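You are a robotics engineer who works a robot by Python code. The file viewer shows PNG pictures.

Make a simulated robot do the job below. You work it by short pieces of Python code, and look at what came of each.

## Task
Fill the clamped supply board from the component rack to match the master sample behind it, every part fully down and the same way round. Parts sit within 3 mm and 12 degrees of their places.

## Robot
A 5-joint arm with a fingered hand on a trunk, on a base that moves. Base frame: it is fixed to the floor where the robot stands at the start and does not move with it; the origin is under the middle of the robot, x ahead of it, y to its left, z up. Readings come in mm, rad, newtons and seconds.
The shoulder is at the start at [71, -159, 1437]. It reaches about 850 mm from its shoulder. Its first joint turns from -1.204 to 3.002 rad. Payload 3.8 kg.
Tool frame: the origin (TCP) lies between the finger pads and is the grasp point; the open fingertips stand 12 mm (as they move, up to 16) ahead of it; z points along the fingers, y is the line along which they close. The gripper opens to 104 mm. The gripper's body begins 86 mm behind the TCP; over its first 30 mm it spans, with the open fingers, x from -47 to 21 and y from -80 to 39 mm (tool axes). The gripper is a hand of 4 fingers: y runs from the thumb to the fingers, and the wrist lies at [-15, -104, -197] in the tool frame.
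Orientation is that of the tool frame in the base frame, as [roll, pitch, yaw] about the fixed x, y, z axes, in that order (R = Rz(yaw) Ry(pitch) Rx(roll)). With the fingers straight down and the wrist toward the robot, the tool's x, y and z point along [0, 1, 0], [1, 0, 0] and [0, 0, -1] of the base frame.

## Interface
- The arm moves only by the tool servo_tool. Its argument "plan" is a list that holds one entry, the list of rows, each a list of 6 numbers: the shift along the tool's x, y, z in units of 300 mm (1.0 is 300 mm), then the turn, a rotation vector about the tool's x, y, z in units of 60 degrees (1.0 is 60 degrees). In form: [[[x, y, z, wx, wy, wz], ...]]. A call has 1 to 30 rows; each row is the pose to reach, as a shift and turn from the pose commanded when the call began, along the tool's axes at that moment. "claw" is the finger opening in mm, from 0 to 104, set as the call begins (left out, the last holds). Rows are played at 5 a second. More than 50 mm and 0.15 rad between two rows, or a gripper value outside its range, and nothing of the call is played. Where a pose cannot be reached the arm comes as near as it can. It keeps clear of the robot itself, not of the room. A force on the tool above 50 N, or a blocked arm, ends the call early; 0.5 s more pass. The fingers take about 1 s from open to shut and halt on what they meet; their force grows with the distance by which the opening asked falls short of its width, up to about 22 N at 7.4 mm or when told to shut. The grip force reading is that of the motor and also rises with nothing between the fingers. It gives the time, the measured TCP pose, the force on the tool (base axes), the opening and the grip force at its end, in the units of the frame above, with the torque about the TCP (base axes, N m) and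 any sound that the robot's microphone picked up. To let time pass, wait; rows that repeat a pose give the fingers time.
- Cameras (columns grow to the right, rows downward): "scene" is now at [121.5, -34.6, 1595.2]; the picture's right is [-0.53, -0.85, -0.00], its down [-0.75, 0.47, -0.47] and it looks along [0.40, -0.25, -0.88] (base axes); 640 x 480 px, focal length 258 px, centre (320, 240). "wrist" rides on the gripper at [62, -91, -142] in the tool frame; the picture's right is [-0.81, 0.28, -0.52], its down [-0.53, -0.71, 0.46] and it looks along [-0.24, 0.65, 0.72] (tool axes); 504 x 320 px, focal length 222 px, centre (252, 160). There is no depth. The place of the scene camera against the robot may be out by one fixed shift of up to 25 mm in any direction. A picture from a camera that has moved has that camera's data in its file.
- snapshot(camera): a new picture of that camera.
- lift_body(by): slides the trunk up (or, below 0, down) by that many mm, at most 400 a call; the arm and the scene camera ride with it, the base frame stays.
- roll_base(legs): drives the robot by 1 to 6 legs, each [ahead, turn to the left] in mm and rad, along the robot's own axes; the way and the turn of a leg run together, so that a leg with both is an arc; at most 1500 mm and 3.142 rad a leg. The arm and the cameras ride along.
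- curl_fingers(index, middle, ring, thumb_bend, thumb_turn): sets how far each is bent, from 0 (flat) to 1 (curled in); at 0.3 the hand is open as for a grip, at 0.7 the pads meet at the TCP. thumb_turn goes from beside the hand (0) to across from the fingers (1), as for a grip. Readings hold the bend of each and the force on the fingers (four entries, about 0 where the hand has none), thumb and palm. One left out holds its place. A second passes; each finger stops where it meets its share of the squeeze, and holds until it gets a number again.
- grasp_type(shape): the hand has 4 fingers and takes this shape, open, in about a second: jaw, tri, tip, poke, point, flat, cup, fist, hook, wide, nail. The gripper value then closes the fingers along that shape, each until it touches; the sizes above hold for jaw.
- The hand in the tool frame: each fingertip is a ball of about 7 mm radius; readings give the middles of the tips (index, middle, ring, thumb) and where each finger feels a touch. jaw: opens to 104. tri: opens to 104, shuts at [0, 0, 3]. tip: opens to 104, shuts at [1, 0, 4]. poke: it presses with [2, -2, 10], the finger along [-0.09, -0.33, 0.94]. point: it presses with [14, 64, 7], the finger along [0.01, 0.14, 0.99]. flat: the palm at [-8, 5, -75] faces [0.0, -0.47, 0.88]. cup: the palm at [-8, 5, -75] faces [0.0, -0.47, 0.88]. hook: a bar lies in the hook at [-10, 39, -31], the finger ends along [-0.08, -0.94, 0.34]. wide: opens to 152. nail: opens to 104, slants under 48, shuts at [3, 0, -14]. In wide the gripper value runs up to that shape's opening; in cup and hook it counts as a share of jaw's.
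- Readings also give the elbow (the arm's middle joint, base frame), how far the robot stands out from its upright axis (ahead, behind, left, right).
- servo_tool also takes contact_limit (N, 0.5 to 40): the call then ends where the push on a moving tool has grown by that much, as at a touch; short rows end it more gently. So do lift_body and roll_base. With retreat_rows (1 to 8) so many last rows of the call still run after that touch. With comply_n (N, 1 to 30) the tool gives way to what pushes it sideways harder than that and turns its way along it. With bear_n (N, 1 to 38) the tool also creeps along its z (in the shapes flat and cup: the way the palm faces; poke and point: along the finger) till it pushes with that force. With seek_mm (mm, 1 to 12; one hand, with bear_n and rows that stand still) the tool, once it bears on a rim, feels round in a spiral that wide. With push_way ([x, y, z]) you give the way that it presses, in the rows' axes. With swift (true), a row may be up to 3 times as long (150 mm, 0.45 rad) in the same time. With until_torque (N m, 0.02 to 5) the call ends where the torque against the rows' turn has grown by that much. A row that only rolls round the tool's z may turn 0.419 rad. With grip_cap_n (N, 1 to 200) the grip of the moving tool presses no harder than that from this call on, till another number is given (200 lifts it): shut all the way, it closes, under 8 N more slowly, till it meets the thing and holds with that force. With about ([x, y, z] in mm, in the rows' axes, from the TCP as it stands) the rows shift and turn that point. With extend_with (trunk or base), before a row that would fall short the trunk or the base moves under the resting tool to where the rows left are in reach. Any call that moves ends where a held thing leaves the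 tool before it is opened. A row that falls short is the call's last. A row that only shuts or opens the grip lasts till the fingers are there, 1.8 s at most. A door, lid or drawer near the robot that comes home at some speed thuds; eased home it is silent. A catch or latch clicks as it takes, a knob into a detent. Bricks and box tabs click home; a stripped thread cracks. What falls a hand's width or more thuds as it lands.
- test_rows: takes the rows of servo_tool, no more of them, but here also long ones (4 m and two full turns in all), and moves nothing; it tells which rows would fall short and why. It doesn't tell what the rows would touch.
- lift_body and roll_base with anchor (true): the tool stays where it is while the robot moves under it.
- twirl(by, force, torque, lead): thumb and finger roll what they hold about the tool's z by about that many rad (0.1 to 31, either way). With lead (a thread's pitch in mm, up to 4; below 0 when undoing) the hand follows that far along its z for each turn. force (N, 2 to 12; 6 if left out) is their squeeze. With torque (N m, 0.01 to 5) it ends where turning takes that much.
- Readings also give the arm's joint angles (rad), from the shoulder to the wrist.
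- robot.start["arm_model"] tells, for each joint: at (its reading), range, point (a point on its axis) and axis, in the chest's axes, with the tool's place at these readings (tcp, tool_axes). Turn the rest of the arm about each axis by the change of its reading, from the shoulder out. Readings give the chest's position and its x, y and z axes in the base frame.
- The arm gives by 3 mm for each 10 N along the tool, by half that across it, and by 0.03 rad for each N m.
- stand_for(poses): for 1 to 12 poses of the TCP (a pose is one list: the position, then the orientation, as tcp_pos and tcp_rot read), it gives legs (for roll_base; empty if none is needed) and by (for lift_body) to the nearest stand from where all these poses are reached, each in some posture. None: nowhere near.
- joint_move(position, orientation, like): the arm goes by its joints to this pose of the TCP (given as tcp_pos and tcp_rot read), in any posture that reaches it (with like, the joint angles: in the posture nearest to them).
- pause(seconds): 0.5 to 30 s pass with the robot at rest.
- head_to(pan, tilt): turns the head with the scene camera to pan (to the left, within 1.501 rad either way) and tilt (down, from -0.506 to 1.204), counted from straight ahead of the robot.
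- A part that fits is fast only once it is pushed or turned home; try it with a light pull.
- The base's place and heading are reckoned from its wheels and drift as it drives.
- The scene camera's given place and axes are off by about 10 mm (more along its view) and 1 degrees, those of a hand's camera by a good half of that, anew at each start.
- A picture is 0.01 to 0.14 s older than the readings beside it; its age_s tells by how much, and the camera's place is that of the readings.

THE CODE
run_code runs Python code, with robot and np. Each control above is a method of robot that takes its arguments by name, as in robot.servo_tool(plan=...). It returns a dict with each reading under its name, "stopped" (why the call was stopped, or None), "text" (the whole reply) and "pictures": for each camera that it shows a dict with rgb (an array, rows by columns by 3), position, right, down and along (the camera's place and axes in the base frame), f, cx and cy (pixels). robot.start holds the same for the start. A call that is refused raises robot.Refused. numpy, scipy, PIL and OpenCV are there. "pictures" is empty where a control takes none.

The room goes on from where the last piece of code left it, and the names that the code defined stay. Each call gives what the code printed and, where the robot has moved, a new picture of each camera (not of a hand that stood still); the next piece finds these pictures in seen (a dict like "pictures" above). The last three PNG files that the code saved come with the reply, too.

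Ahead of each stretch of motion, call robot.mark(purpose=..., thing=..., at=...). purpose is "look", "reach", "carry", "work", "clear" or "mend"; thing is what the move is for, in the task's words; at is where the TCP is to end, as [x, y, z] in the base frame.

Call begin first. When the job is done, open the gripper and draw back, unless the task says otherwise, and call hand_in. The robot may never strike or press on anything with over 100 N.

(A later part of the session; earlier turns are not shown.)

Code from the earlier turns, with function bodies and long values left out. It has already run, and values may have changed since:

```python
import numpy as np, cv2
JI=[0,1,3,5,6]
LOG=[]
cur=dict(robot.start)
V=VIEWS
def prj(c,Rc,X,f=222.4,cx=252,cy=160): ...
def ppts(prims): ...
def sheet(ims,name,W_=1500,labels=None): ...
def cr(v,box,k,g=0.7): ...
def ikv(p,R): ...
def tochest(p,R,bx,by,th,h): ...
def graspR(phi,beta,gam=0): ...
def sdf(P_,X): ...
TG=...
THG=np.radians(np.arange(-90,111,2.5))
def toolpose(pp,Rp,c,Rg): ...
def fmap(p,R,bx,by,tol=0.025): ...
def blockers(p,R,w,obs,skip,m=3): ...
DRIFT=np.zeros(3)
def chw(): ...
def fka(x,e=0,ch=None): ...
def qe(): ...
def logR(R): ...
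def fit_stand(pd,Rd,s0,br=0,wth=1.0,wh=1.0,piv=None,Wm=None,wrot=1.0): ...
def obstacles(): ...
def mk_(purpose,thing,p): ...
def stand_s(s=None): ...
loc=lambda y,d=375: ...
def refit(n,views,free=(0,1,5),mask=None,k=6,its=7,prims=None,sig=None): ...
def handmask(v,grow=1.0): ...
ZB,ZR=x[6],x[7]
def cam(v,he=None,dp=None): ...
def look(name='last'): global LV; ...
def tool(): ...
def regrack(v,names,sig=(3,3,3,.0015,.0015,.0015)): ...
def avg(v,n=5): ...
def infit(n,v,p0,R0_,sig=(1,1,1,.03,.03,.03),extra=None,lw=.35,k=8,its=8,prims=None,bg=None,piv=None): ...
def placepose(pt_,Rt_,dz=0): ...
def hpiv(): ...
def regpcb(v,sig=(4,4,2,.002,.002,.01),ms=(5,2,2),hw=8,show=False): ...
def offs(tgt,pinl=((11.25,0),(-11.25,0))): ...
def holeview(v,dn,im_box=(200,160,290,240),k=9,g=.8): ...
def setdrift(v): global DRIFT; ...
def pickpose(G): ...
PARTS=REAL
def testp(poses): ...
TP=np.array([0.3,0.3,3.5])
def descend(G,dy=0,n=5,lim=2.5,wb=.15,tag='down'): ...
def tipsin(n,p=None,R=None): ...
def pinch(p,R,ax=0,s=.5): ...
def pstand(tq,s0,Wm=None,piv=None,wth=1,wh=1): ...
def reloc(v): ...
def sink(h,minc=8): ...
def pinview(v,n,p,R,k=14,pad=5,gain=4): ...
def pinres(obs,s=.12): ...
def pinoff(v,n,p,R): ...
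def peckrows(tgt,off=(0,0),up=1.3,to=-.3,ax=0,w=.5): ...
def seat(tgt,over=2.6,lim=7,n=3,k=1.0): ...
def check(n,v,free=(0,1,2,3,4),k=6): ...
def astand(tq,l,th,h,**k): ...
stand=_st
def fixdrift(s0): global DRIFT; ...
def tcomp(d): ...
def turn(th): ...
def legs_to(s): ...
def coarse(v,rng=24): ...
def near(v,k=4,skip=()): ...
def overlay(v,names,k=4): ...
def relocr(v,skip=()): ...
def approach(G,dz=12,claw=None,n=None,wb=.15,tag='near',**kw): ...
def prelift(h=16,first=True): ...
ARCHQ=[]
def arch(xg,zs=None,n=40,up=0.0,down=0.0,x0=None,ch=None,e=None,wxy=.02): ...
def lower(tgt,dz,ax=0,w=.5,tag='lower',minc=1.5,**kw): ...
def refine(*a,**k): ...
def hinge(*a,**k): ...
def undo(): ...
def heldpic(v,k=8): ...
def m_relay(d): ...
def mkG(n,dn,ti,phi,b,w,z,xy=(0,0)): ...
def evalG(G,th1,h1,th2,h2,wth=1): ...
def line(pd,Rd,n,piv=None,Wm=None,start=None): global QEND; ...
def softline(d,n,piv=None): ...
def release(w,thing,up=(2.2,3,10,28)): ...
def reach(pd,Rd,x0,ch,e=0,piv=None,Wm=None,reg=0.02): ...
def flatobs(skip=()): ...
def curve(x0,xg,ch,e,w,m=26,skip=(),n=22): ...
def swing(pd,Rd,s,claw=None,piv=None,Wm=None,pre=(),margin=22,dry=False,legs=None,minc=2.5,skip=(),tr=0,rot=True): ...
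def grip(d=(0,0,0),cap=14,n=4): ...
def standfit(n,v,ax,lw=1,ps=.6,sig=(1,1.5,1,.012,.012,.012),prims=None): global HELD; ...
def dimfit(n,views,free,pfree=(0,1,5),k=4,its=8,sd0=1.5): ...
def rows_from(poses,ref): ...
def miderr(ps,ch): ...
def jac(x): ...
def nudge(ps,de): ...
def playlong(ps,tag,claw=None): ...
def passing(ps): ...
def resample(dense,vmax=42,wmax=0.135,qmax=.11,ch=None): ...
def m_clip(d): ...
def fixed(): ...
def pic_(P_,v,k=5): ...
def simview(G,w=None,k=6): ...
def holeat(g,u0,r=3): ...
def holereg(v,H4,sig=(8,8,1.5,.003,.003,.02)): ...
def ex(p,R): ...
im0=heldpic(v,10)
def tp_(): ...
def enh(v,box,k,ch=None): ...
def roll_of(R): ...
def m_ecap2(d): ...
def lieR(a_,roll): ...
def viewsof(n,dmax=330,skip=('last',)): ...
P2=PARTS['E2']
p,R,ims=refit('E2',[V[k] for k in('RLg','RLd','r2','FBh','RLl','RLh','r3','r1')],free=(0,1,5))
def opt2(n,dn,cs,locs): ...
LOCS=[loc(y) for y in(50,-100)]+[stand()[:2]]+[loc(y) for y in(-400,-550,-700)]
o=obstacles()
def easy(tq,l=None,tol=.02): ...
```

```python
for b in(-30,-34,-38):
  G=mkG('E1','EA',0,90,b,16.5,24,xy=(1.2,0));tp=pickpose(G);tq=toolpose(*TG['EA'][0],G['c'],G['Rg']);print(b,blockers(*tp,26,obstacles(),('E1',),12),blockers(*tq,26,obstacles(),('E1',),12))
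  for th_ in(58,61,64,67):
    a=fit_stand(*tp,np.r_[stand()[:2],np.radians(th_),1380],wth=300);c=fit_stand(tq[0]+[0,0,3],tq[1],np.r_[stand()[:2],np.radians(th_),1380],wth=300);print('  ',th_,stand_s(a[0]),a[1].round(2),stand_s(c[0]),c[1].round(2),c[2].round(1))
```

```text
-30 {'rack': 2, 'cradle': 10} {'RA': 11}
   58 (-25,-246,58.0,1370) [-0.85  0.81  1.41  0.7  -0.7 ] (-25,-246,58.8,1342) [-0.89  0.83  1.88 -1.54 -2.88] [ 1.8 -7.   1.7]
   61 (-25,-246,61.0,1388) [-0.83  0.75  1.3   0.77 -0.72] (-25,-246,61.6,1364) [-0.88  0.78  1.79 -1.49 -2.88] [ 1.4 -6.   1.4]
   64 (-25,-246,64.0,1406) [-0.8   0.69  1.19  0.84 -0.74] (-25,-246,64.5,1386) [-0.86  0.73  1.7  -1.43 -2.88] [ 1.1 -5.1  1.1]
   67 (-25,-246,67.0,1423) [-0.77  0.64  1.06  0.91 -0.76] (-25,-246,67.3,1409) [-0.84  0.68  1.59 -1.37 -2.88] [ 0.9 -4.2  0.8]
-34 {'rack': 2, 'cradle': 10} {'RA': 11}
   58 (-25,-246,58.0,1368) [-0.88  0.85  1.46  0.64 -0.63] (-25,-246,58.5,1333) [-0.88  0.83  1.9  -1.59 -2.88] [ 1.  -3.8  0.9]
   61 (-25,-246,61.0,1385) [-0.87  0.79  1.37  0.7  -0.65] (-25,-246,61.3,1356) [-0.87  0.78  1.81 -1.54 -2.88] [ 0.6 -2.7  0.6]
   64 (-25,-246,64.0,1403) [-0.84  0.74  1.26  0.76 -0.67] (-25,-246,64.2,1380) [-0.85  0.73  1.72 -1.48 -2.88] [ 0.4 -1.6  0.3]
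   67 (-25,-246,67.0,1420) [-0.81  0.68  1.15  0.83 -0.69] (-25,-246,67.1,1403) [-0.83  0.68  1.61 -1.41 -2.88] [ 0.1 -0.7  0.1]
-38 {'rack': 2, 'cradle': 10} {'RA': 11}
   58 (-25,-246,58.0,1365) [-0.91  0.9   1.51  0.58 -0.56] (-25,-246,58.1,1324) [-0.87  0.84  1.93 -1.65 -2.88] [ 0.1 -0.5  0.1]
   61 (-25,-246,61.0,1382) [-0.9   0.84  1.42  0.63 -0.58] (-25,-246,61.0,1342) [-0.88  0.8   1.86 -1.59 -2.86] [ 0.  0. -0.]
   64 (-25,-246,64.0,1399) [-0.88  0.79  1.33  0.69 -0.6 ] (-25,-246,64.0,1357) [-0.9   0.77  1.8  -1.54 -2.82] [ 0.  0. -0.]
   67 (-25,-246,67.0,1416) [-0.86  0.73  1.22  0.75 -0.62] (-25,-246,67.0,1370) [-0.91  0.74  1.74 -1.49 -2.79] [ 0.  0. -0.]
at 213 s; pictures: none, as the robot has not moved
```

```python
G=mkG('E1','EA',0,90,-42,16.5,24,xy=(1.2,0));tp=pickpose(G);s1=pstand(tp,(64,1398),wth=300);pstand(toolpose(*TG['EA'][0],G['c']+[0,0,3],G['Rg']),(64,1320),wth=300)
mk_('reach','small blue capacitor',tp[0]);swing(tp[0]+[0,0,25],tp[1],s1,claw=28)
v=avg(LV,4);V['E1h']=v;DR0=DRIFT.copy()
def relocr2(v,ns,rng=9):
    """rack registration with a narrow first search"""
    src=open('vis5.py').read();i=src.index('def coarse');j=src.index('def near');g_=dict(globals());exec(src[i:j].replace('np.arange(-2,2.1,.5)','np.arange(-1,1.1,.25)').replace('(th/.035)**2*.3','(th/.012)**2*.3').replace('/2000','/200'),g_)
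    g_['coarse'](v,rng);setdrift(v);regrack(v,ns,sig=(3,3,1.5,.002,.002,.008));setdrift(v)
ns=near(v);relocr2(v,ns);sheet([cr(v,(130,100,330,320),3)]+overlay(v,ns,5),'a.png')
```

```text
stand (-25,-246,64.0,1395) [-0.92  0.84  1.39  0.62 -0.52] [-0. -0. -0.]
stand (-25,-246,64.0,1322) [-0.98  0.84  1.91 -1.62 -2.7 ] [-0. -0.  0.]
swing raise 15 q [-1.    1.01  1.39  0.82 -0.42] sweep {'E1': (29.0, 39), 'cradle': (35.4, 39), 'rack': (40.4, 31)} path {'RL': (25.8, 25), 'WB': (31.5, 3), 'WA': (32.7, 5)} rows 20
lift 16.6 None stand (-23,-245,38.3,1393) tcp [ 472.6 -613.8  866.2]
[swing] t 218.6 rows 20 stop None tcp [ 399.2 -469.9  877.5] err [-2.5  0.3 -0.5] [-0.3 -0.1  0.1] F [-0.6, -0.4, -0.4] w 27.0 g 0.0 h 1392.4 {"joints allow a turn about the tool's z of": [0.0, 0.0]}
turn 25.7 None stand (-24,-245,64.0,1392) wanted 64.0
coarse 5.5 [0.5 0.5] -0.2
drift [4.9 5.9] 0.62 stand (-22,-242,63.7,1392)
reg [ 0.17  2.11 -0.23] [-3.39  4.01 -4.33] rms 7.6 {'h2b': [-0.6, 0.5], 'h3a': [-0.6, -0.0], 'h3b': [-0.2, -0.5], 'h4a': [-0.1, 0.3], 'h4b': [0.1, 0.1]}
drift [7.  9.9] 0.37 stand (-21,-238,63.5,1392)
at 221 s; pictures: scene, wrist, a.png
```

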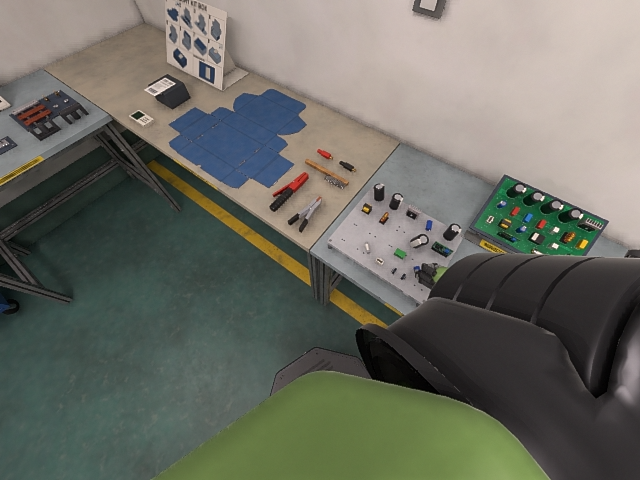

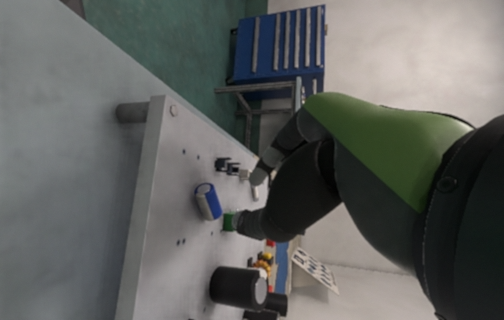

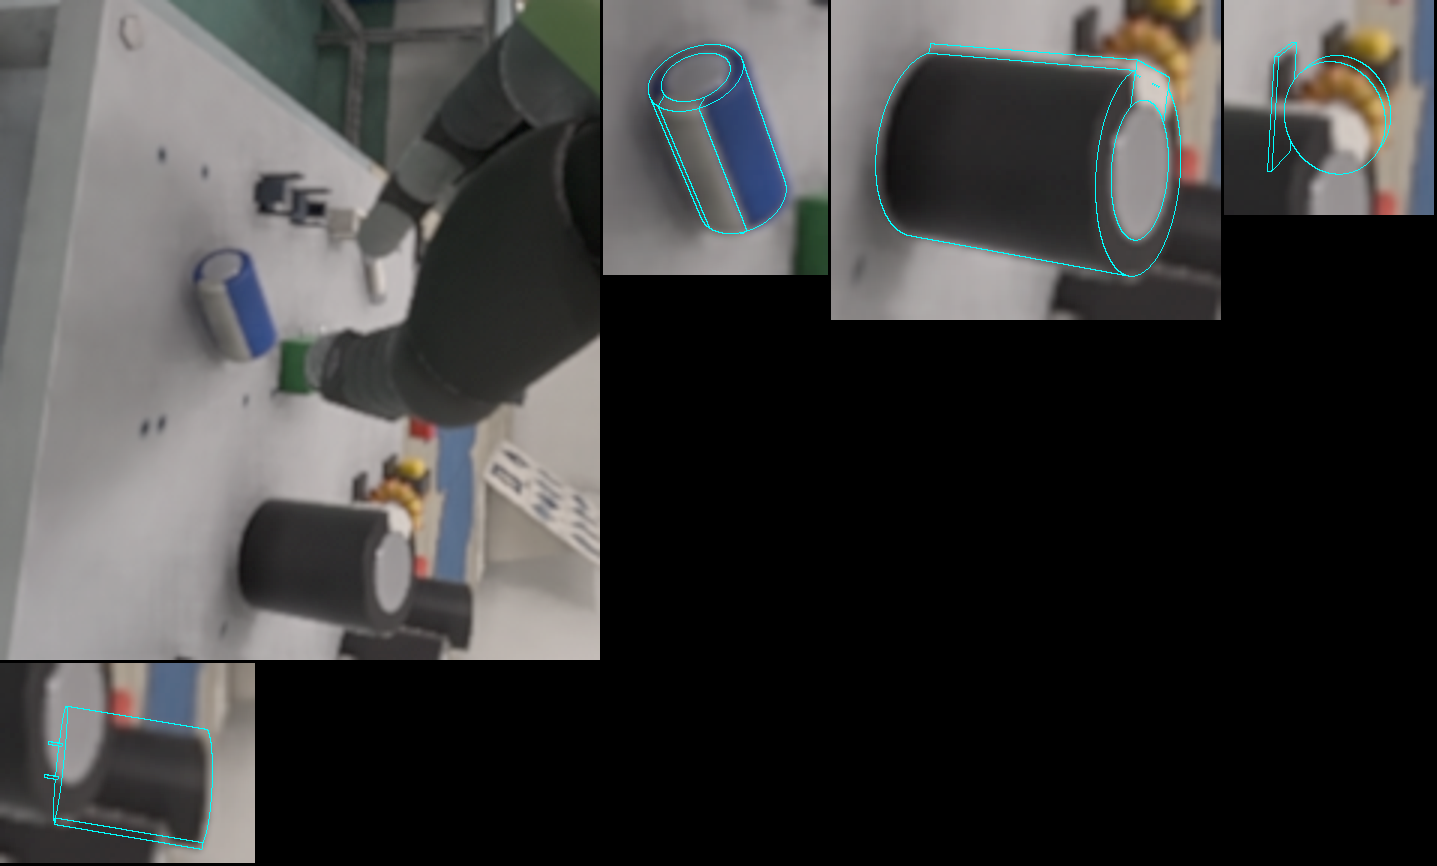

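```python
_near=near
def near(v,k=4,skip=()):
    c,Rc=cam(v);m=handmask(v,2);o=obstacles();out=[]
    for n in _near(v,12,skip):
        P_=PARTS[n];X=ppts([a for a in P_['mk'](P_['d']) if a['m']!=9]);X=(X*.8+.2*X.mean(0))@P_['R'].T+P_['p'];uv=prj(c,Rc,X)
        if uv.min()<3 or uv[:,0].max()>500 or uv[:,1].max()>316 or m[uv[:,1].astype(int),uv[:,0].astype(int)].mean()>.3:continue
        S=(X[:,None]+(c-X)[:,None]*np.linspace(0,.8,50)[:,None]).reshape(-1,3)
        if np.min([sdf(b,S) for k_,b in o.items() if k_ in PARTS and k_!=n],0).reshape(len(X),-1).min(1).__lt__(0).mean()<.1:out.append(n)
    return out[:k]
ns=near(v);print(ns);regrack(v,ns);setdrift(v)
approach(G,dz=14,wb=.4);v=avg(LV,4);V['E1d']=v;ns=near(v);regrack(v,ns,sig=(2,2,1.5,.0015,.0015,.0015));setdrift(v);p,R,ims=refit('E1',[v],free=(0,1,2),sig=[2,2,1,1,1,1]);tipsin('E1')
sheet([cr(v,(180,130,330,280),5)]+ims,'a.png')
```

```text
['E1', 'CC']
reg [0.23 0.2  0.54] [-2.88  0.63  1.04] rms 6.7 {'h2b': [-0.7, 0.5], 'h3a': [-0.6, -0.0], 'h3b': [-0.2, -0.4], 'h4a': [-0.1, 0.3], 'h4b': [0.1, 0.1]}
drift [6.8 9.7] 0.43 stand (-21,-238,63.5,1392)
left over [-2.6  5.7 -0.8] {'E1': (9.8, 2), 'cradle': (14.6, 2), 'rack': (16.0, 2)}
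[near] t 221.5 rows 3 stop None tcp [ 457.4 -261.2  852.4] err [ 0.8  1.6 -0. ] [ 0.3  0.1 -0.1] F [-0.3, 0.9, 0.0] w 27.0 g 0.1 h 1391.6 {"joints allow a turn about the tool's z of": [0.0, 0.0]}
reg [-0.77 -0.26 -0.75] [-3.31  1.13 -1.25] rms 7.2 {'h3a': [-0.6, -0.1], 'h3b': [-0.4, -0.7], 'h4a': [-0.2, 0.5], 'h4b': [0.0, 0.2]}
drift [ 6.3 10.9] 0.31 stand (-21,-238,63.4,1392)
E1 refit [0.08 0.56 0.05] sd [0.11 0.31 0.15] rms 5.0
tips in part [[14.3, 22.4, 24.0], [14.2, -19.6, 22.6]] above rack [np.float64(22.2), np.float64(22.8)] [0.1, 0.0, 0.0, 0.1, 0.1, 0.0]
at 222 s; pictures: scene, wrist, a.png
```

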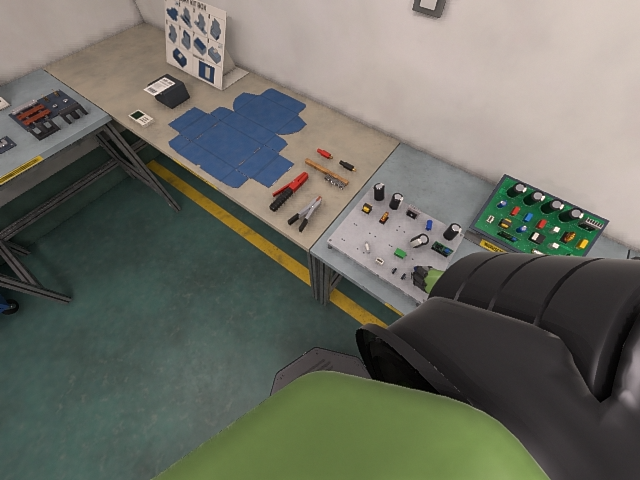

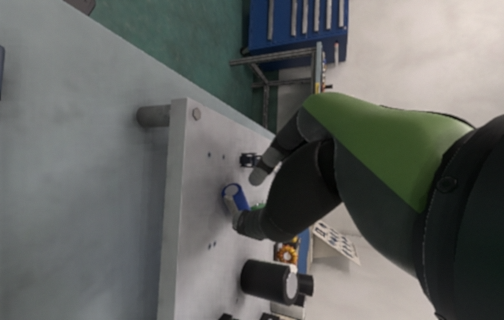

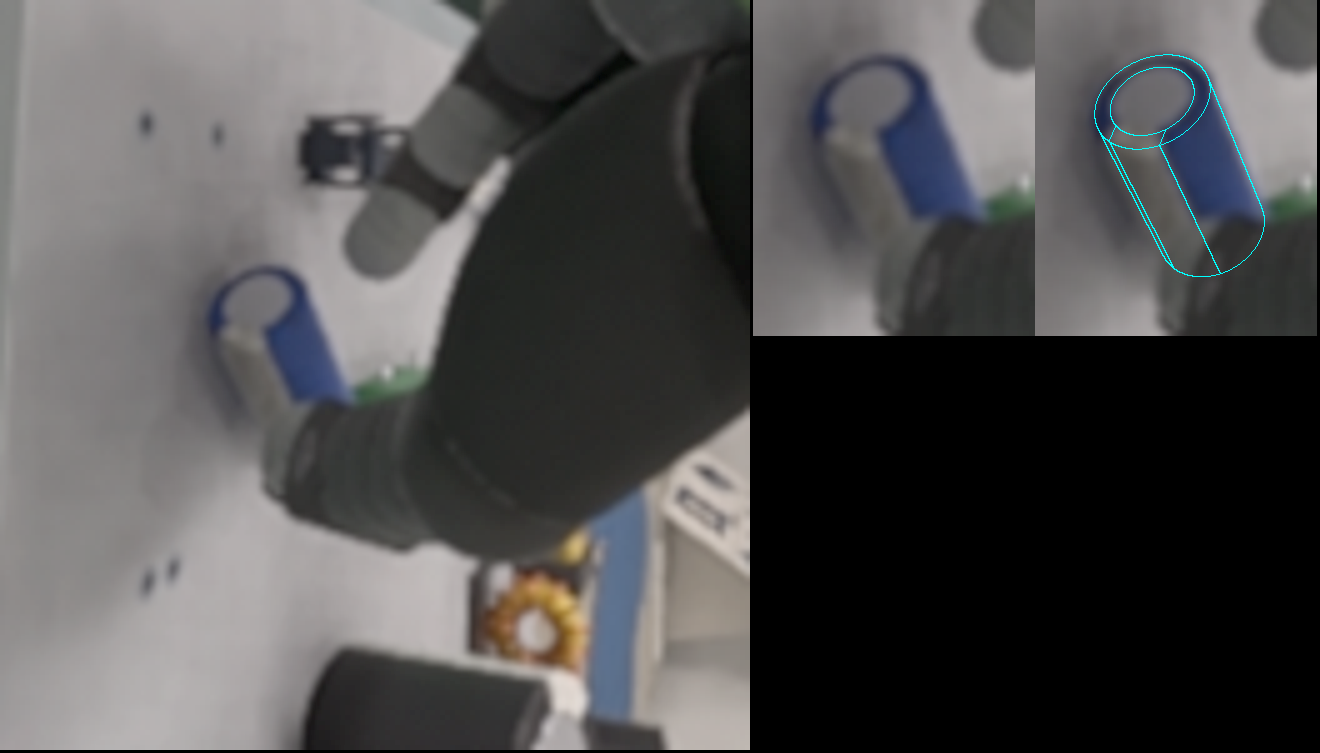

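```python
r=descend(G,n=4,wb=.4);tipsin('E1');assert r['stopped'] is None
v=avg(LV,3);regrack(v,near(v),sig=(1.5,1.5,1.5,.0015,.0015,.0015));tipsin('E1');sheet([cr(v,(200,150,290,240),8)]+overlay(v,['E1'],8),'a.png')
```

```text
turn left over (tool axes) [-0.4  0.9 -0.1] {'rack': (2.0, 3), 'E1': (4.6, 3), 'cradle': (9.7, 3)}
[down] t 223.4 rows 4 stop None tcp [ 456.3 -261.8  840.2] err [-0.1  1.1  2. ] [ 0.2 -0.3 -0.1] F [0.8, 0.8, 0.4] w 27.0 g 0.2 h 1394.2 {"joints allow a turn about the tool's z of": [0.0, 0.0]}
tips in part [[3.2, 22.7, 23.4], [4.0, -19.3, 23.5]] above rack [np.float64(11.1), np.float64(12.6)] [0.0, 0.0, 0.0, 0.0, 0.0, 0.0]
reg [-0.98 -0.96  1.12] [-9.5   1.75 -1.36] rms 7.2 {'h3a': [-0.5, -0.0], 'h3b': [-0.3, -0.4], 'h4a': [0.0, 0.2], 'h4b': [0.2, 0.1]}
tips in part [[2.5, 22.1, 25.0], [3.5, -19.9, 25.2]] above rack [np.float64(10.4), np.float64(12.1)] [0.0, 0.0, 0.0, 0.0, 0.0, 0.0]
at 223 s; pictures: scene, wrist, a.png
```

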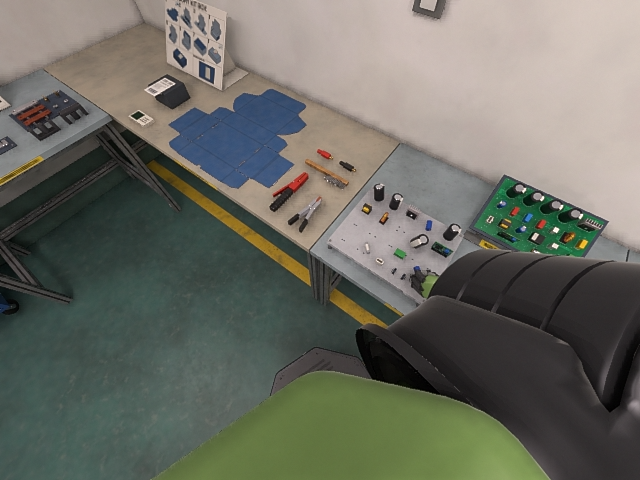

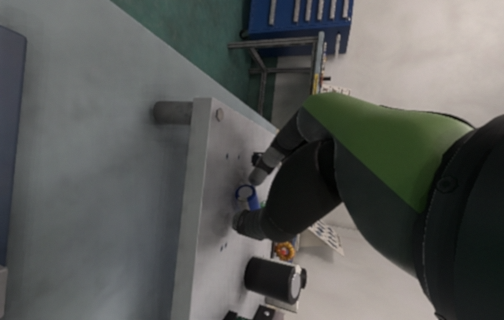

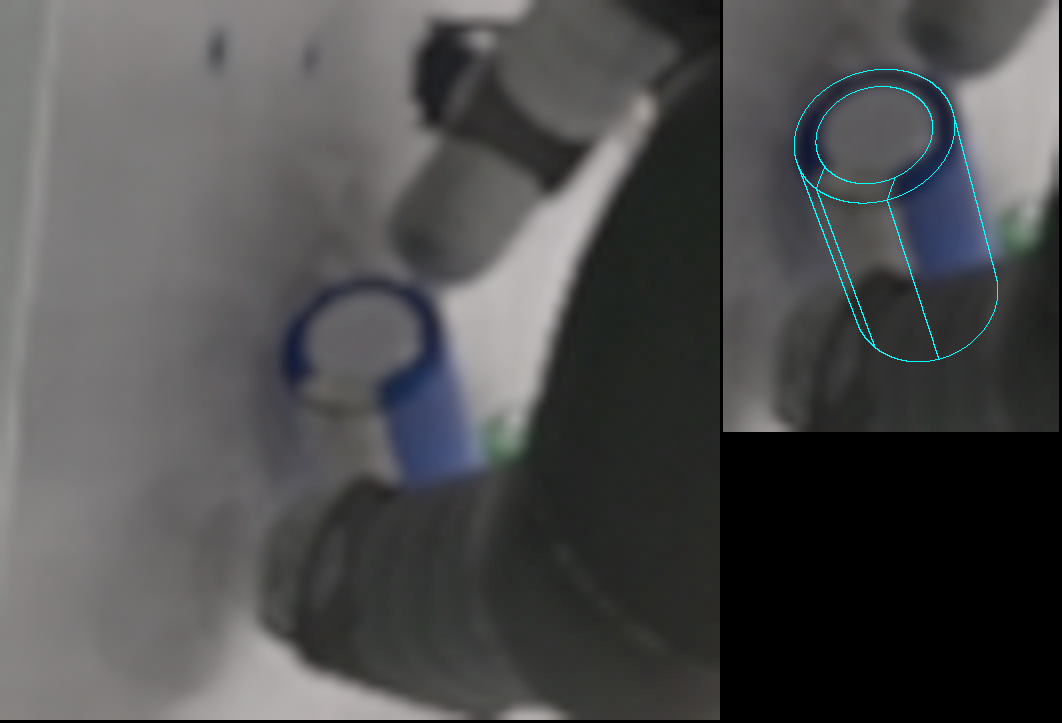

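```python
P_=PARTS['E1'];r=grip(d=-P_['R'][:,1]*1.0-P_['R'][:,2]*.8+[0,0,-2.4],n=5);v=avg(LV,5);V['E1g']=v;print(cur['touch'])
pt,Rt=tool()
def ex(p,R):
    a=Rt@R[:,2];return np.r_[a[2]/.008,pinch(p,R,1,.4)]
p,R,im=infit('E1',v,Rt.T@(P_['p']-pt),Rt.T@P_['R'],sig=(2,2,2,.05,.05,.1),extra=ex,lw=1);HELD=dict(n='E1',p=p,R=R);print(tp_(),np.degrees(logR(G['Rg']@R)).round(1),(pt+Rt@p)[2]-ZR)
sheet([cr(v,(200,150,290,240),8),im],'a.png')
```

```text
[close] t 224.9 rows 5 stop None tcp [ 457.6 -261.9  837.7] err [1.  1.6 0.5] [ 0.2 -0.2  0.1] F [0.0, -0.3, 0.7] w 14.3 g 14.0 h 1394.2 {'mean force': [-0.08, 0.17, 0.21], 'touch': [[-0.5, 7.5, 3.3], None, None, [-0.3, -9.5, 2.7]], "joints allow a turn about the tool's z of": [0.0, 0.0]}
[12.8, 0.0, 0.1, 0.0, 12.8, 0.1] [[1.2, 12.6, 3.9], [0.5, -13.6, 3.1]]
[[-0.5, 7.5, 3.3], None, None, [-0.3, -9.5, 2.7]]
E1 infit [-2.44 -0.05  2.19  0.62 -0.01  1.29] sd [0.21 0.3  0.43 1.99 0.41 2.03] rms 6.2
[array([-0.8, 13.4, 26.3]), array([  0.6, -12.8,  25.7])] [-1.5  1.2 -0.7] 8.729525006548897
at 225 s; pictures: scene, wrist, a.png
```

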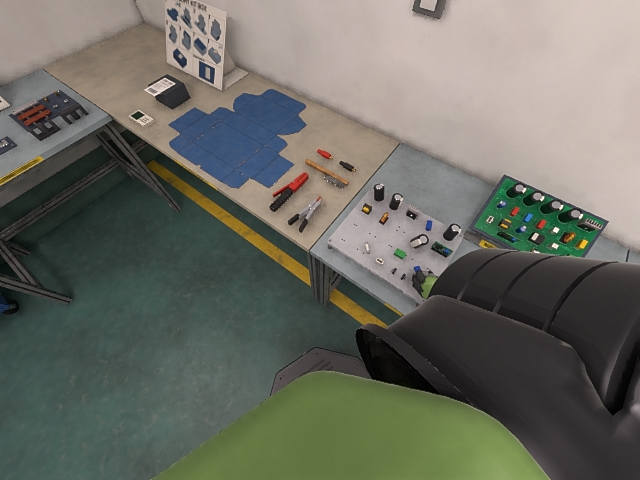

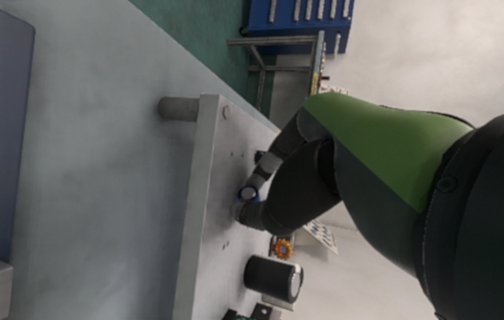

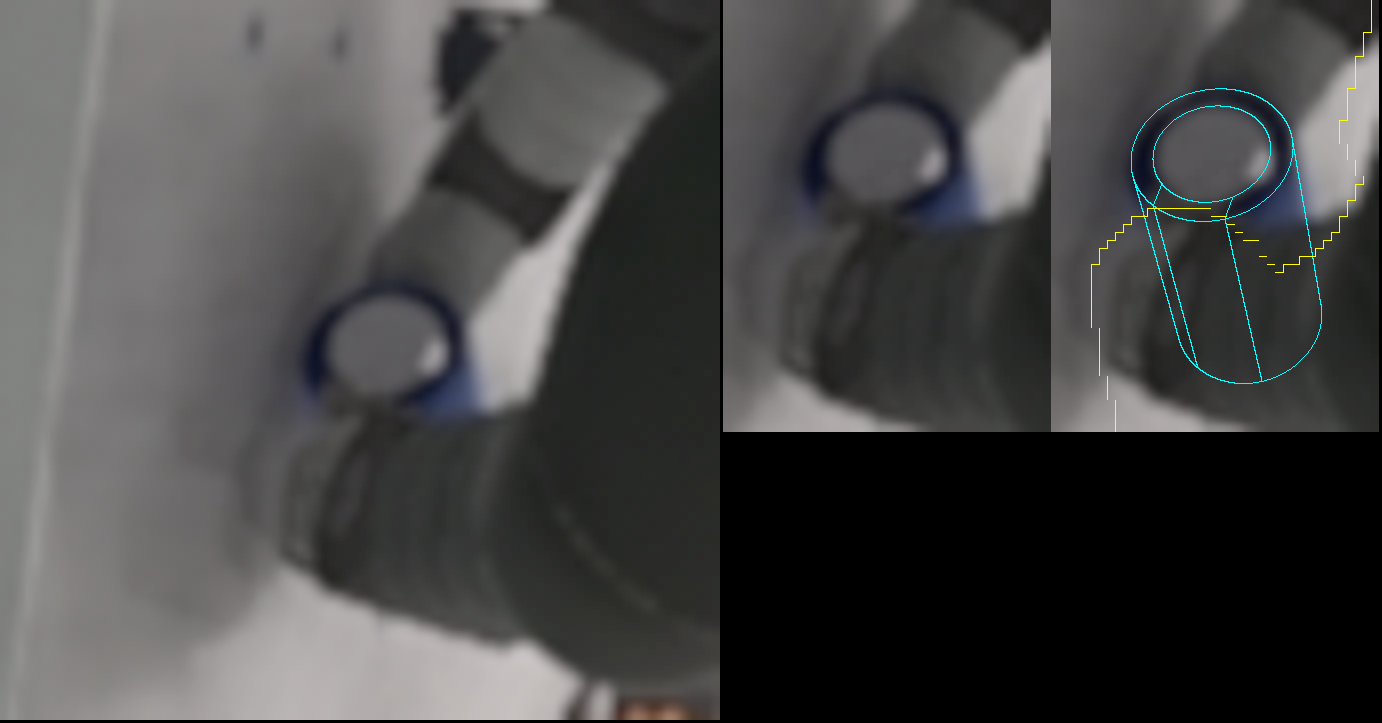

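```python
tgt=TG['EA'][0];HE0=dict(HELD);EP=((0,3.75),(0,-3.75));tq=placepose(*tgt,3);s2=pstand(tq,(np.degrees(stand()[2]),1322),piv=hpiv(),wth=300)
th=placepose(*tgt,10);pre=prelift(20);swing(*th,s2,piv=hpiv(),pre=pre,rot=False,dry=True);print(np.round(ARCHQ[::6],2),[round(float(jac(x)),3) for x in ARCHQ[::6]])
```

```text
stand (-21,-237,63.4,1323) [-0.99  0.85  1.91 -1.62 -2.73] [-0. -0.  0.]
swing raise 0 q [-1.01  0.86  1.94 -1.64 -2.71] sweep {'RA': (65.5, 0), 'clampL2': (72.6, 0), 'clampL1': (73.4, 0)} path {'cradle': (23.5, 0), 'TB': (23.8, 2), 'rack': (25.7, 0)} rows 25
[[-1.03  1.02  1.5   0.56 -0.32]
 [-1.07  1.17  1.68  0.29 -0.58]
 [-1.08  1.2   1.82 -0.   -0.84]
 [-1.08  1.15  1.92 -0.3  -1.09]
 [-1.07  1.08  1.99 -0.56 -1.33]
 [-1.07  1.    2.01 -0.78 -1.57]
 [-1.06  0.95  2.01 -0.97 -1.81]
 [-1.06  0.92  1.99 -1.12 -2.05]
 [-1.05  0.9   1.95 -1.27 -2.28]
 [-1.03  0.89  1.93 -1.44 -2.52]] [0.129, 0.126, 0.123, 0.098, 0.078, 0.071, 0.076, 0.086, 0.096, 0.107]
at 225 s; pictures: none, as the robot has not moved
```

```python
mk_('carry','small blue capacitor',placepose(*tgt)[0]);swing(*th,s2,piv=hpiv(),pre=pre,rot=False)
v=avg(LV,6);reloc(v);V['E1p0']=v;offs(tgt,EP);print(cur['finger forces'],cur['fingertips'],cur['touch'])
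im0=heldpic(v,10);im=refine(v,s=.8,sr=.04,use_pins=False,ps=.3,ax=1);offs(tgt,EP);print(tp_())
sheet([holeview(v,'EA',(190,150,300,260),6),im0,im],'a.png')
```

```text
swing raise 0 q [-1.01  0.86  1.94 -1.64 -2.71] sweep {'RA': (65.5, 0), 'clampL2': (72.6, 0), 'clampL1': (73.4, 0)} path {'cradle': (23.5, 0), 'TB': (23.8, 2), 'rack': (25.7, 0)} rows 25
[swing] t 226.4 rows 25 stop None tcp [ 473.  -233.3  872.1] err [-10.3 211.3 -36.9] [ 91.9  30.1 -88.7] F [-0.7, 0.0, 0.5] w 14.3 g 14.4 h 1393.6 {'touch': [[-0.1, 8.0, 3.3], None, None, [0.2, -8.8, 2.7]], 'out of reach, approached as far as the arm can': "row 5 (row 5: the arm can't take that pose from this posture; short by 7.0 mm and 0.07 rad)", "joints allow a turn about the tool's z of": [0.0, 0.0]}
Traceback (most recent call last):
  File "code186", line 1, in <module>
    mk_('carry','small blue capacitor',placepose(*tgt)[0]);swing(*th,s2,piv=hpiv(),pre=pre,rot=False)
                                                           ~~~~~^^^^^^^^^^^^^^^^^^^^^^^^^^^^^^^^^^^^^
AssertionError: time_s: 226.4
tcp_pos: [464.9, -246.7, 872.0]
tcp_rot: [-2.873, 0.724, -2.007]
contact_force: [-0.7, 0.0, 0.5]
ft_torque: [0.01, 0.02, -0.04]
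gripper_width: 14.3
grip_force: 14.4
shape: tip
bend: [0.66, 1.0, 1.0, 0.65, 1.0]
finger forces: [12.8, 0.0, 0.0, 0.0, 12.7, 0.0]
fingertips: [[1.2, 12.6, 3.9], [-7.6, -2.4, -58.3], [-24.6, -3.6, -65.2], [0.5, -13.6, 3.1]]
touch: [[-0.1, 8.0, 3.3], -, -, [0.2, -8.8, 2.7]]
joint angles: [-1.054, 1.136, 0.0, 1.618, 0.0, 0.393, -0.499]
elbow: [376.6, -500.7, 1297.5]
out of reach, approached as far as the arm can: row 5 (row 5: the arm can't take that pose from this posture; short by 7.0 mm and 0.07 rad)
joints allow a turn about the tool's z of: [0.0, 0.0]
trunk travel left (down, up): [-846.0, 94.0]
robot x, y, heading: [-32.5, -248.1, 1.102]
stands out: [272.0, 272.0, 309.0, 562.0]
chest position: [-29.1, -248.8, 1393.6]
chest axes: [[0.4528, 0.8916, 0.0003], [-0.8916, 0.4528, 0.0003], [0.0001, -0.0003, 1.0]]
head pan, tilt: [-0.56, 1.079]
at 226 s; pictures: scene, wrist
```

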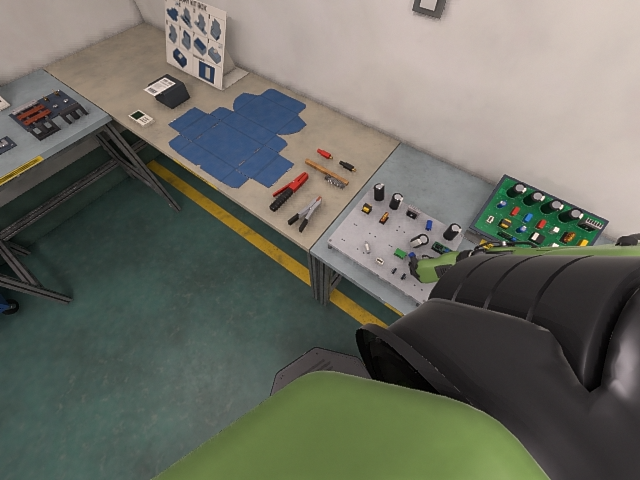

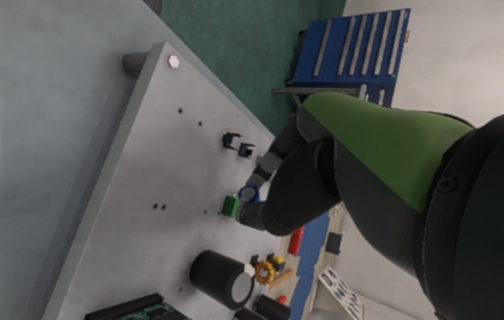

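```python
print(qe(),np.array(cur['joint angles'])[JI])
x0,e=qe();ch=chw();Q=np.array(ARCHQ);k=np.abs(Q-x0).sum(1).argmin();print(k,Q[k-2:k+4].round(2))
ps=resample([fka(x,e,ch) for x in Q[k:]],ch=ch);print(len(ps),miderr(ps,ch).round(4))
for de in(-.06,-.04,-.03,-.02,0,.02,.03,.04,.06):
    r=robot.test_rows(plan=[rows_from(nudge(ps[:3]*1,de),tool())]);print(de,r['text'][:260].replace('\n',' | '))
print(len(LOG),type(LOG[-1]))
```

```text
(array([-1.05,  1.13,  1.61,  0.4 , -0.5 ]), 0.005722160533370515) [-1.05  1.14  1.62  0.39 -0.5 ]
4 [[-1.05  1.09  1.56  0.48 -0.41]
 [-1.05  1.11  1.59  0.43 -0.45]
 [-1.06  1.14  1.62  0.39 -0.5 ]
 [-1.06  1.16  1.65  0.34 -0.54]
 [-1.07  1.17  1.68  0.29 -0.58]
 [-1.07  1.18  1.7   0.25 -0.63]]
21 [-0. -0. -0. -0. -0.  0.  0.  0.  0.  0.  0.  0.  0.  0.  0.  0.  0.  0.  0.  0.]
-0.06 would fall short: row 2, 3 (row 2: the arm can't take that pose from this posture; short by 10.0 mm and 0.14 rad; no clear posture reaches the last pose from here; with extend_with the robot looks for a place from which the rows are in reach) | fingertips at the
-0.04 every row is in reach | fingertips at the last pose, as now bent (base frame): [[460.0, -220.0, 870.0], [433.0, -249.0, 920.0], [430.0, -240.0, 936.0], [480.0, -230.0, 884.0]]
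-0.03 every row is in reach | fingertips at the last pose, as now bent (base frame): [[460.0, -220.0, 870.0], [433.0, -249.0, 921.0], [430.0, -240.0, 937.0], [480.0, -230.0, 884.0]]
-0.02 every row is in reach | fingertips at the last pose, as now bent (base frame): [[460.0, -221.0, 870.0], [433.0, -249.0, 921.0], [431.0, -240.0, 937.0], [480.0, -230.0, 884.0]]
0 every row is in reach | fingertips at the last pose, as now bent (base frame): [[460.0, -221.0, 870.0], [434.0, -249.0, 922.0], [432.0, -239.0, 938.0], [480.0, -230.0, 884.0]]
0.02 would fall short: row 3 (row 3: the arm can't take that pose from this posture; short by 4.0 mm and 0.07 rad; no clear posture reaches the last pose from here; it does with the tool turned by [0.209, -0.087, 0.122] rad about the base axes; with extend_with the
0.03 would fall short: row 3 (row 3: the arm can't take that pose from this posture; short by 7.0 mm and 0.14 rad; no clear posture reaches the last pose from here; with extend_with the robot looks for a place from which the rows are in reach) | fingertips at the las
0.04 would fall short: row 2, 3 (row 2: the arm can't take that pose from this posture; short by 6.0 mm and 0.07 rad; no clear posture reaches the last pose from here; with extend_with the robot looks for a place from which the rows are in reach) | fingertips at the 
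0.06 would fall short: row 2, 3 (row 2: the arm can't take that pose from this posture; short by 10.0 mm and 0.14 rad; no clear posture reaches the last pose from here; with extend_with the robot looks for a place from which the rows are in reach) | fingertips at the
108 <class 'tuple'>
at 226 s; pictures: scene, wrist
```

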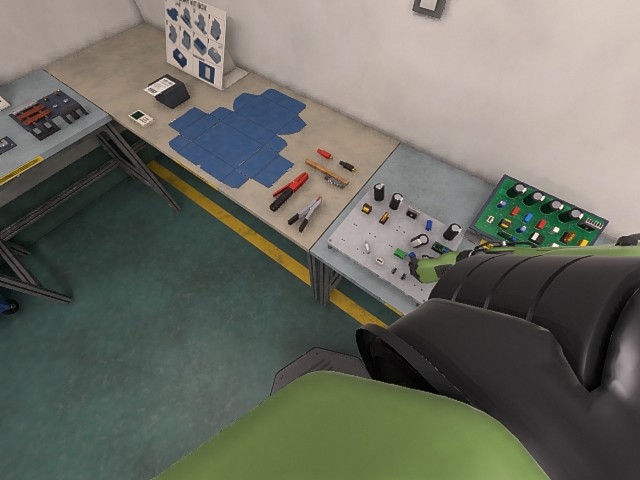

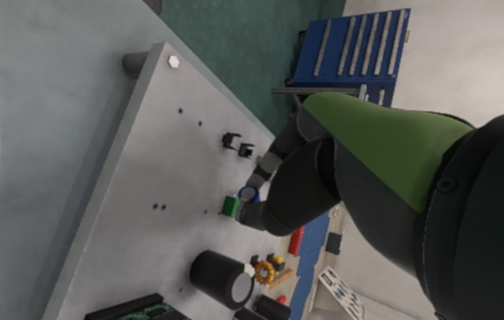

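```python
def nudge2(ps,des):
    ch=chw();out=[]
    for (p,R),de in zip(ps,des):
        Q,E=ikv(ch[1].T@(p-ch[0]),ch[1].T@R);p2,R2=fka(Q[0],E[0]+de,ch);out.append((p+R@TP-R2@TP,R2))
    return out
def passing(ps):
    n=len(ps);kn=sorted(set([min(2,n-1)]+list(np.linspace(2,n-1,max(2,n//6+1)).round().astype(int)[1:]))) if n>3 else [n-1];cs=[];info=[]
    for j,k in enumerate(kn):
        c0=cs[-1] if cs else 0.;grid=c0+np.arange(-.05,.051,.01)
        prof=lambda de:np.interp(np.arange(k+1),[-1]+kn[:j+1] if j<0 else [-1,0]+kn[:j+1] if kn[0]>0 else [-1]+kn[:j+1],([0,(cs+[de])[0]*.7] if kn[0]>0 else [0])+cs+[de])
        def ok(de):
            try:return testp(nudge2(ps[:k+1],prof(de))) is None
            except robot.Refused:return False
        g=np.array([ok(de) for de in grid])
        if not g.any():raise AssertionError((k,testp(ps)))
        c=(grid[g].min()+grid[g].max())/2
        if not ok(c):c=grid[g][np.abs(grid[g]-c).argmin()]
        pr=prof(c);cs.append(c);info.append(f'{c*1e3:.0f}/{g.sum()}')
    print('nudge',info);return nudge2(ps,pr)
look();swing(*th,s2,piv=hpiv(),rot=False)
v=avg(LV,6);reloc(v);V['E1p0']=v;offs(tgt,EP);print(cur['finger forces'],cur['fingertips'],cur['touch'])
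im0=heldpic(v,10);im=refine(v,s=.8,sr=.04,use_pins=False,ps=.3,ax=1);offs(tgt,EP);print(tp_())
sheet([holeview(v,'EA',(190,150,300,260),6),im0,im],'a.png')
```

```text
swing raise 0 q [-1.01  0.87  1.94 -1.64 -2.71] sweep {'RA': (64.9, 0), 'clampL2': (72.0, 0), 'clampL1': (72.9, 0)} path {'TB': (24.6, 0), 'cradle': (24.9, 16), 'rack': (26.0, 32)} rows 21
nudge ['-15/6', '-10/4', '0/5', '5/4']
[swing] t 231.1 rows 21 stop None tcp [ 483.7 -443.   908.4] err [ 0.3  1.5 -0. ] [-0.2 -0.2  0.1] F [0.9, -0.6, -0.4] w 12.4 g 14.0 h 1394.5 {'touch': [[0.1, 8.8, 3.6], None, None, [0.4, -8.9, 2.6]], "joints allow a turn about the tool's z of": [0.0, 0.0]}
regpcb [-1.45 -1.24 -0.29] [ 0.  -0.4 14. ] n 65 res 0.05
drift [-0.9  3.7] 1.13 stand (-25,-244,64.2,1394)
leads vs holes (part axes) [[-0.31, -0.89, 75.12], [-0.19, -0.89, 75.07]] tilt/yaw [0.3 0.5 0.9]
[12.0, 0.0, 0.0, 0.0, 12.1, 0.0] [[0.1, 12.6, 4.2], [-7.6, -2.4, -58.3], [-24.6, -3.6, -65.2], [0.5, -13.6, 3.1]] [[0.1, 8.8, 3.6], None, None, [0.4, -8.9, 2.6]]
pins [] E1 infit [ 0.07  0.23  0.06 -0.39 -2.45  5.24] sd [0.12 0.18 0.27 1.15 0.97 1.  ] rms 6.4
leads vs holes (part axes) [[1.12, -2.33, 74.96], [0.68, -2.31, 75.31]] tilt/yaw [-2.8 -1.9 -3.4]
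[array([-1.1, 13.1, 26.1]), array([  1.6, -12.9,  25. ])]
at 231 s; pictures: scene, wrist, a.png
```

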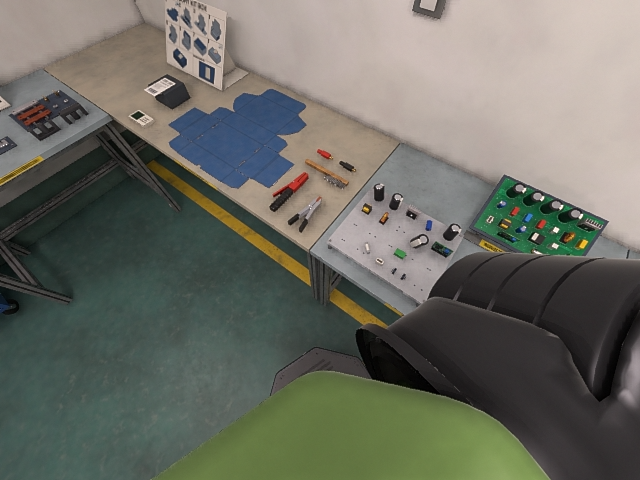

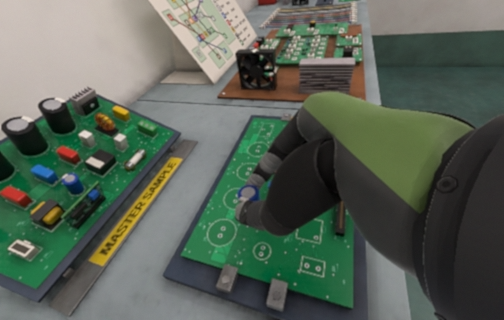

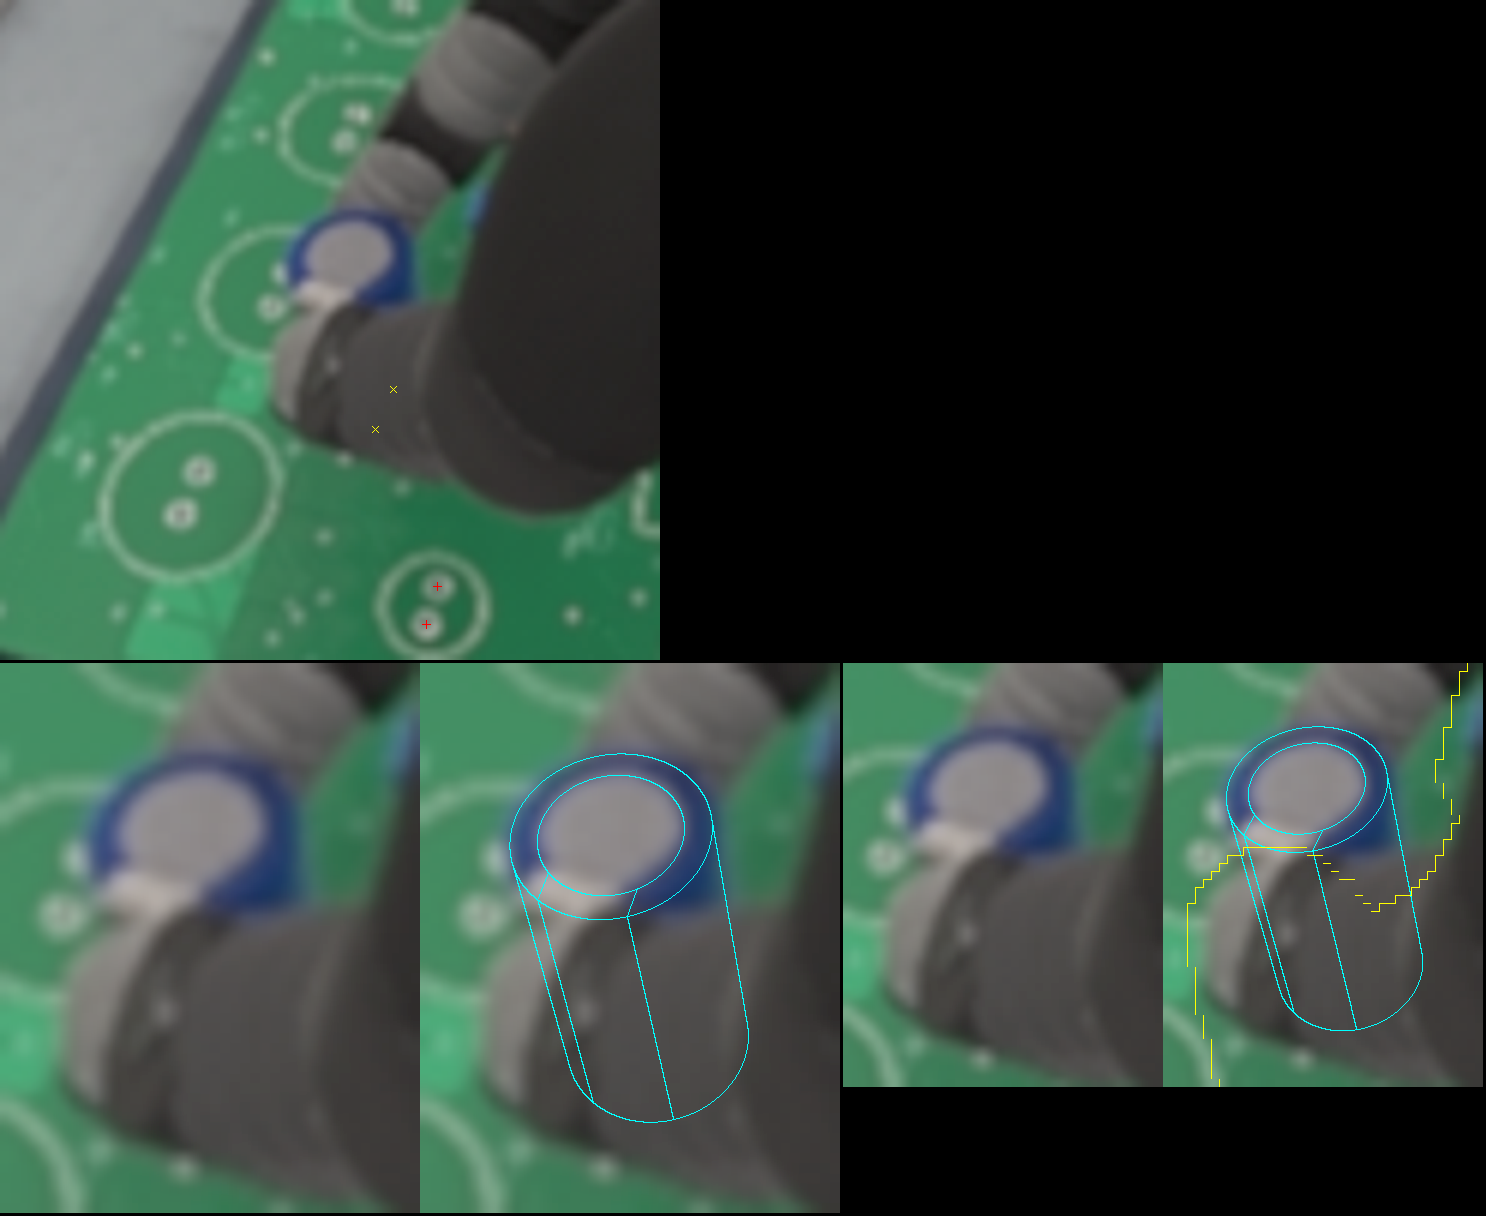

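```python
undo();sink(stand()[3]-68.5,minc=3);v=avg(LV,6);regpcb(v);setdrift(v);V['E1p']=v;offs(tgt,EP);print(cur['fingertips'],cur['touch'])
sheet([holeview(v,'EA',(210,165,290,235),9),heldpic(v,10),cr(V['E1p0'],(0,130,170,290),5,.8)],'a.png');ps=peckrows(tgt,up=1.8,ax=1,w=.8)
```

```text
sink -68 {'pcb': (6.6, 11), 'table': (16.6, 11), 'clampL2': (19.9, 11)}
lift -68.5 None stand (-26,-245,64.2,1324) tcp [ 481.6 -443.4  840.5]
regpcb [2.17 0.38 0.18] [ 1.2  0.7 -2.3] n 105 res 0.06
drift [2.1 5.1] 0.99 stand (-24,-244,64.1,1324)
leads vs holes (part axes) [[-0.02, -1.56, 7.49], [0.1, -1.56, 7.45]] tilt/yaw [0.3 0.6 0.9]
[[0.1, 12.6, 4.2], [-7.6, -2.4, -58.3], [-24.6, -3.6, -65.2], [0.5, -13.6, 3.1]] [[-0.3, 9.0, 4.6], None, None, [-0.1, -9.5, 3.5]]
residual turn [-0.1 -0.3 -0. ]
at 232 s; pictures: scene, wrist, a.png
```

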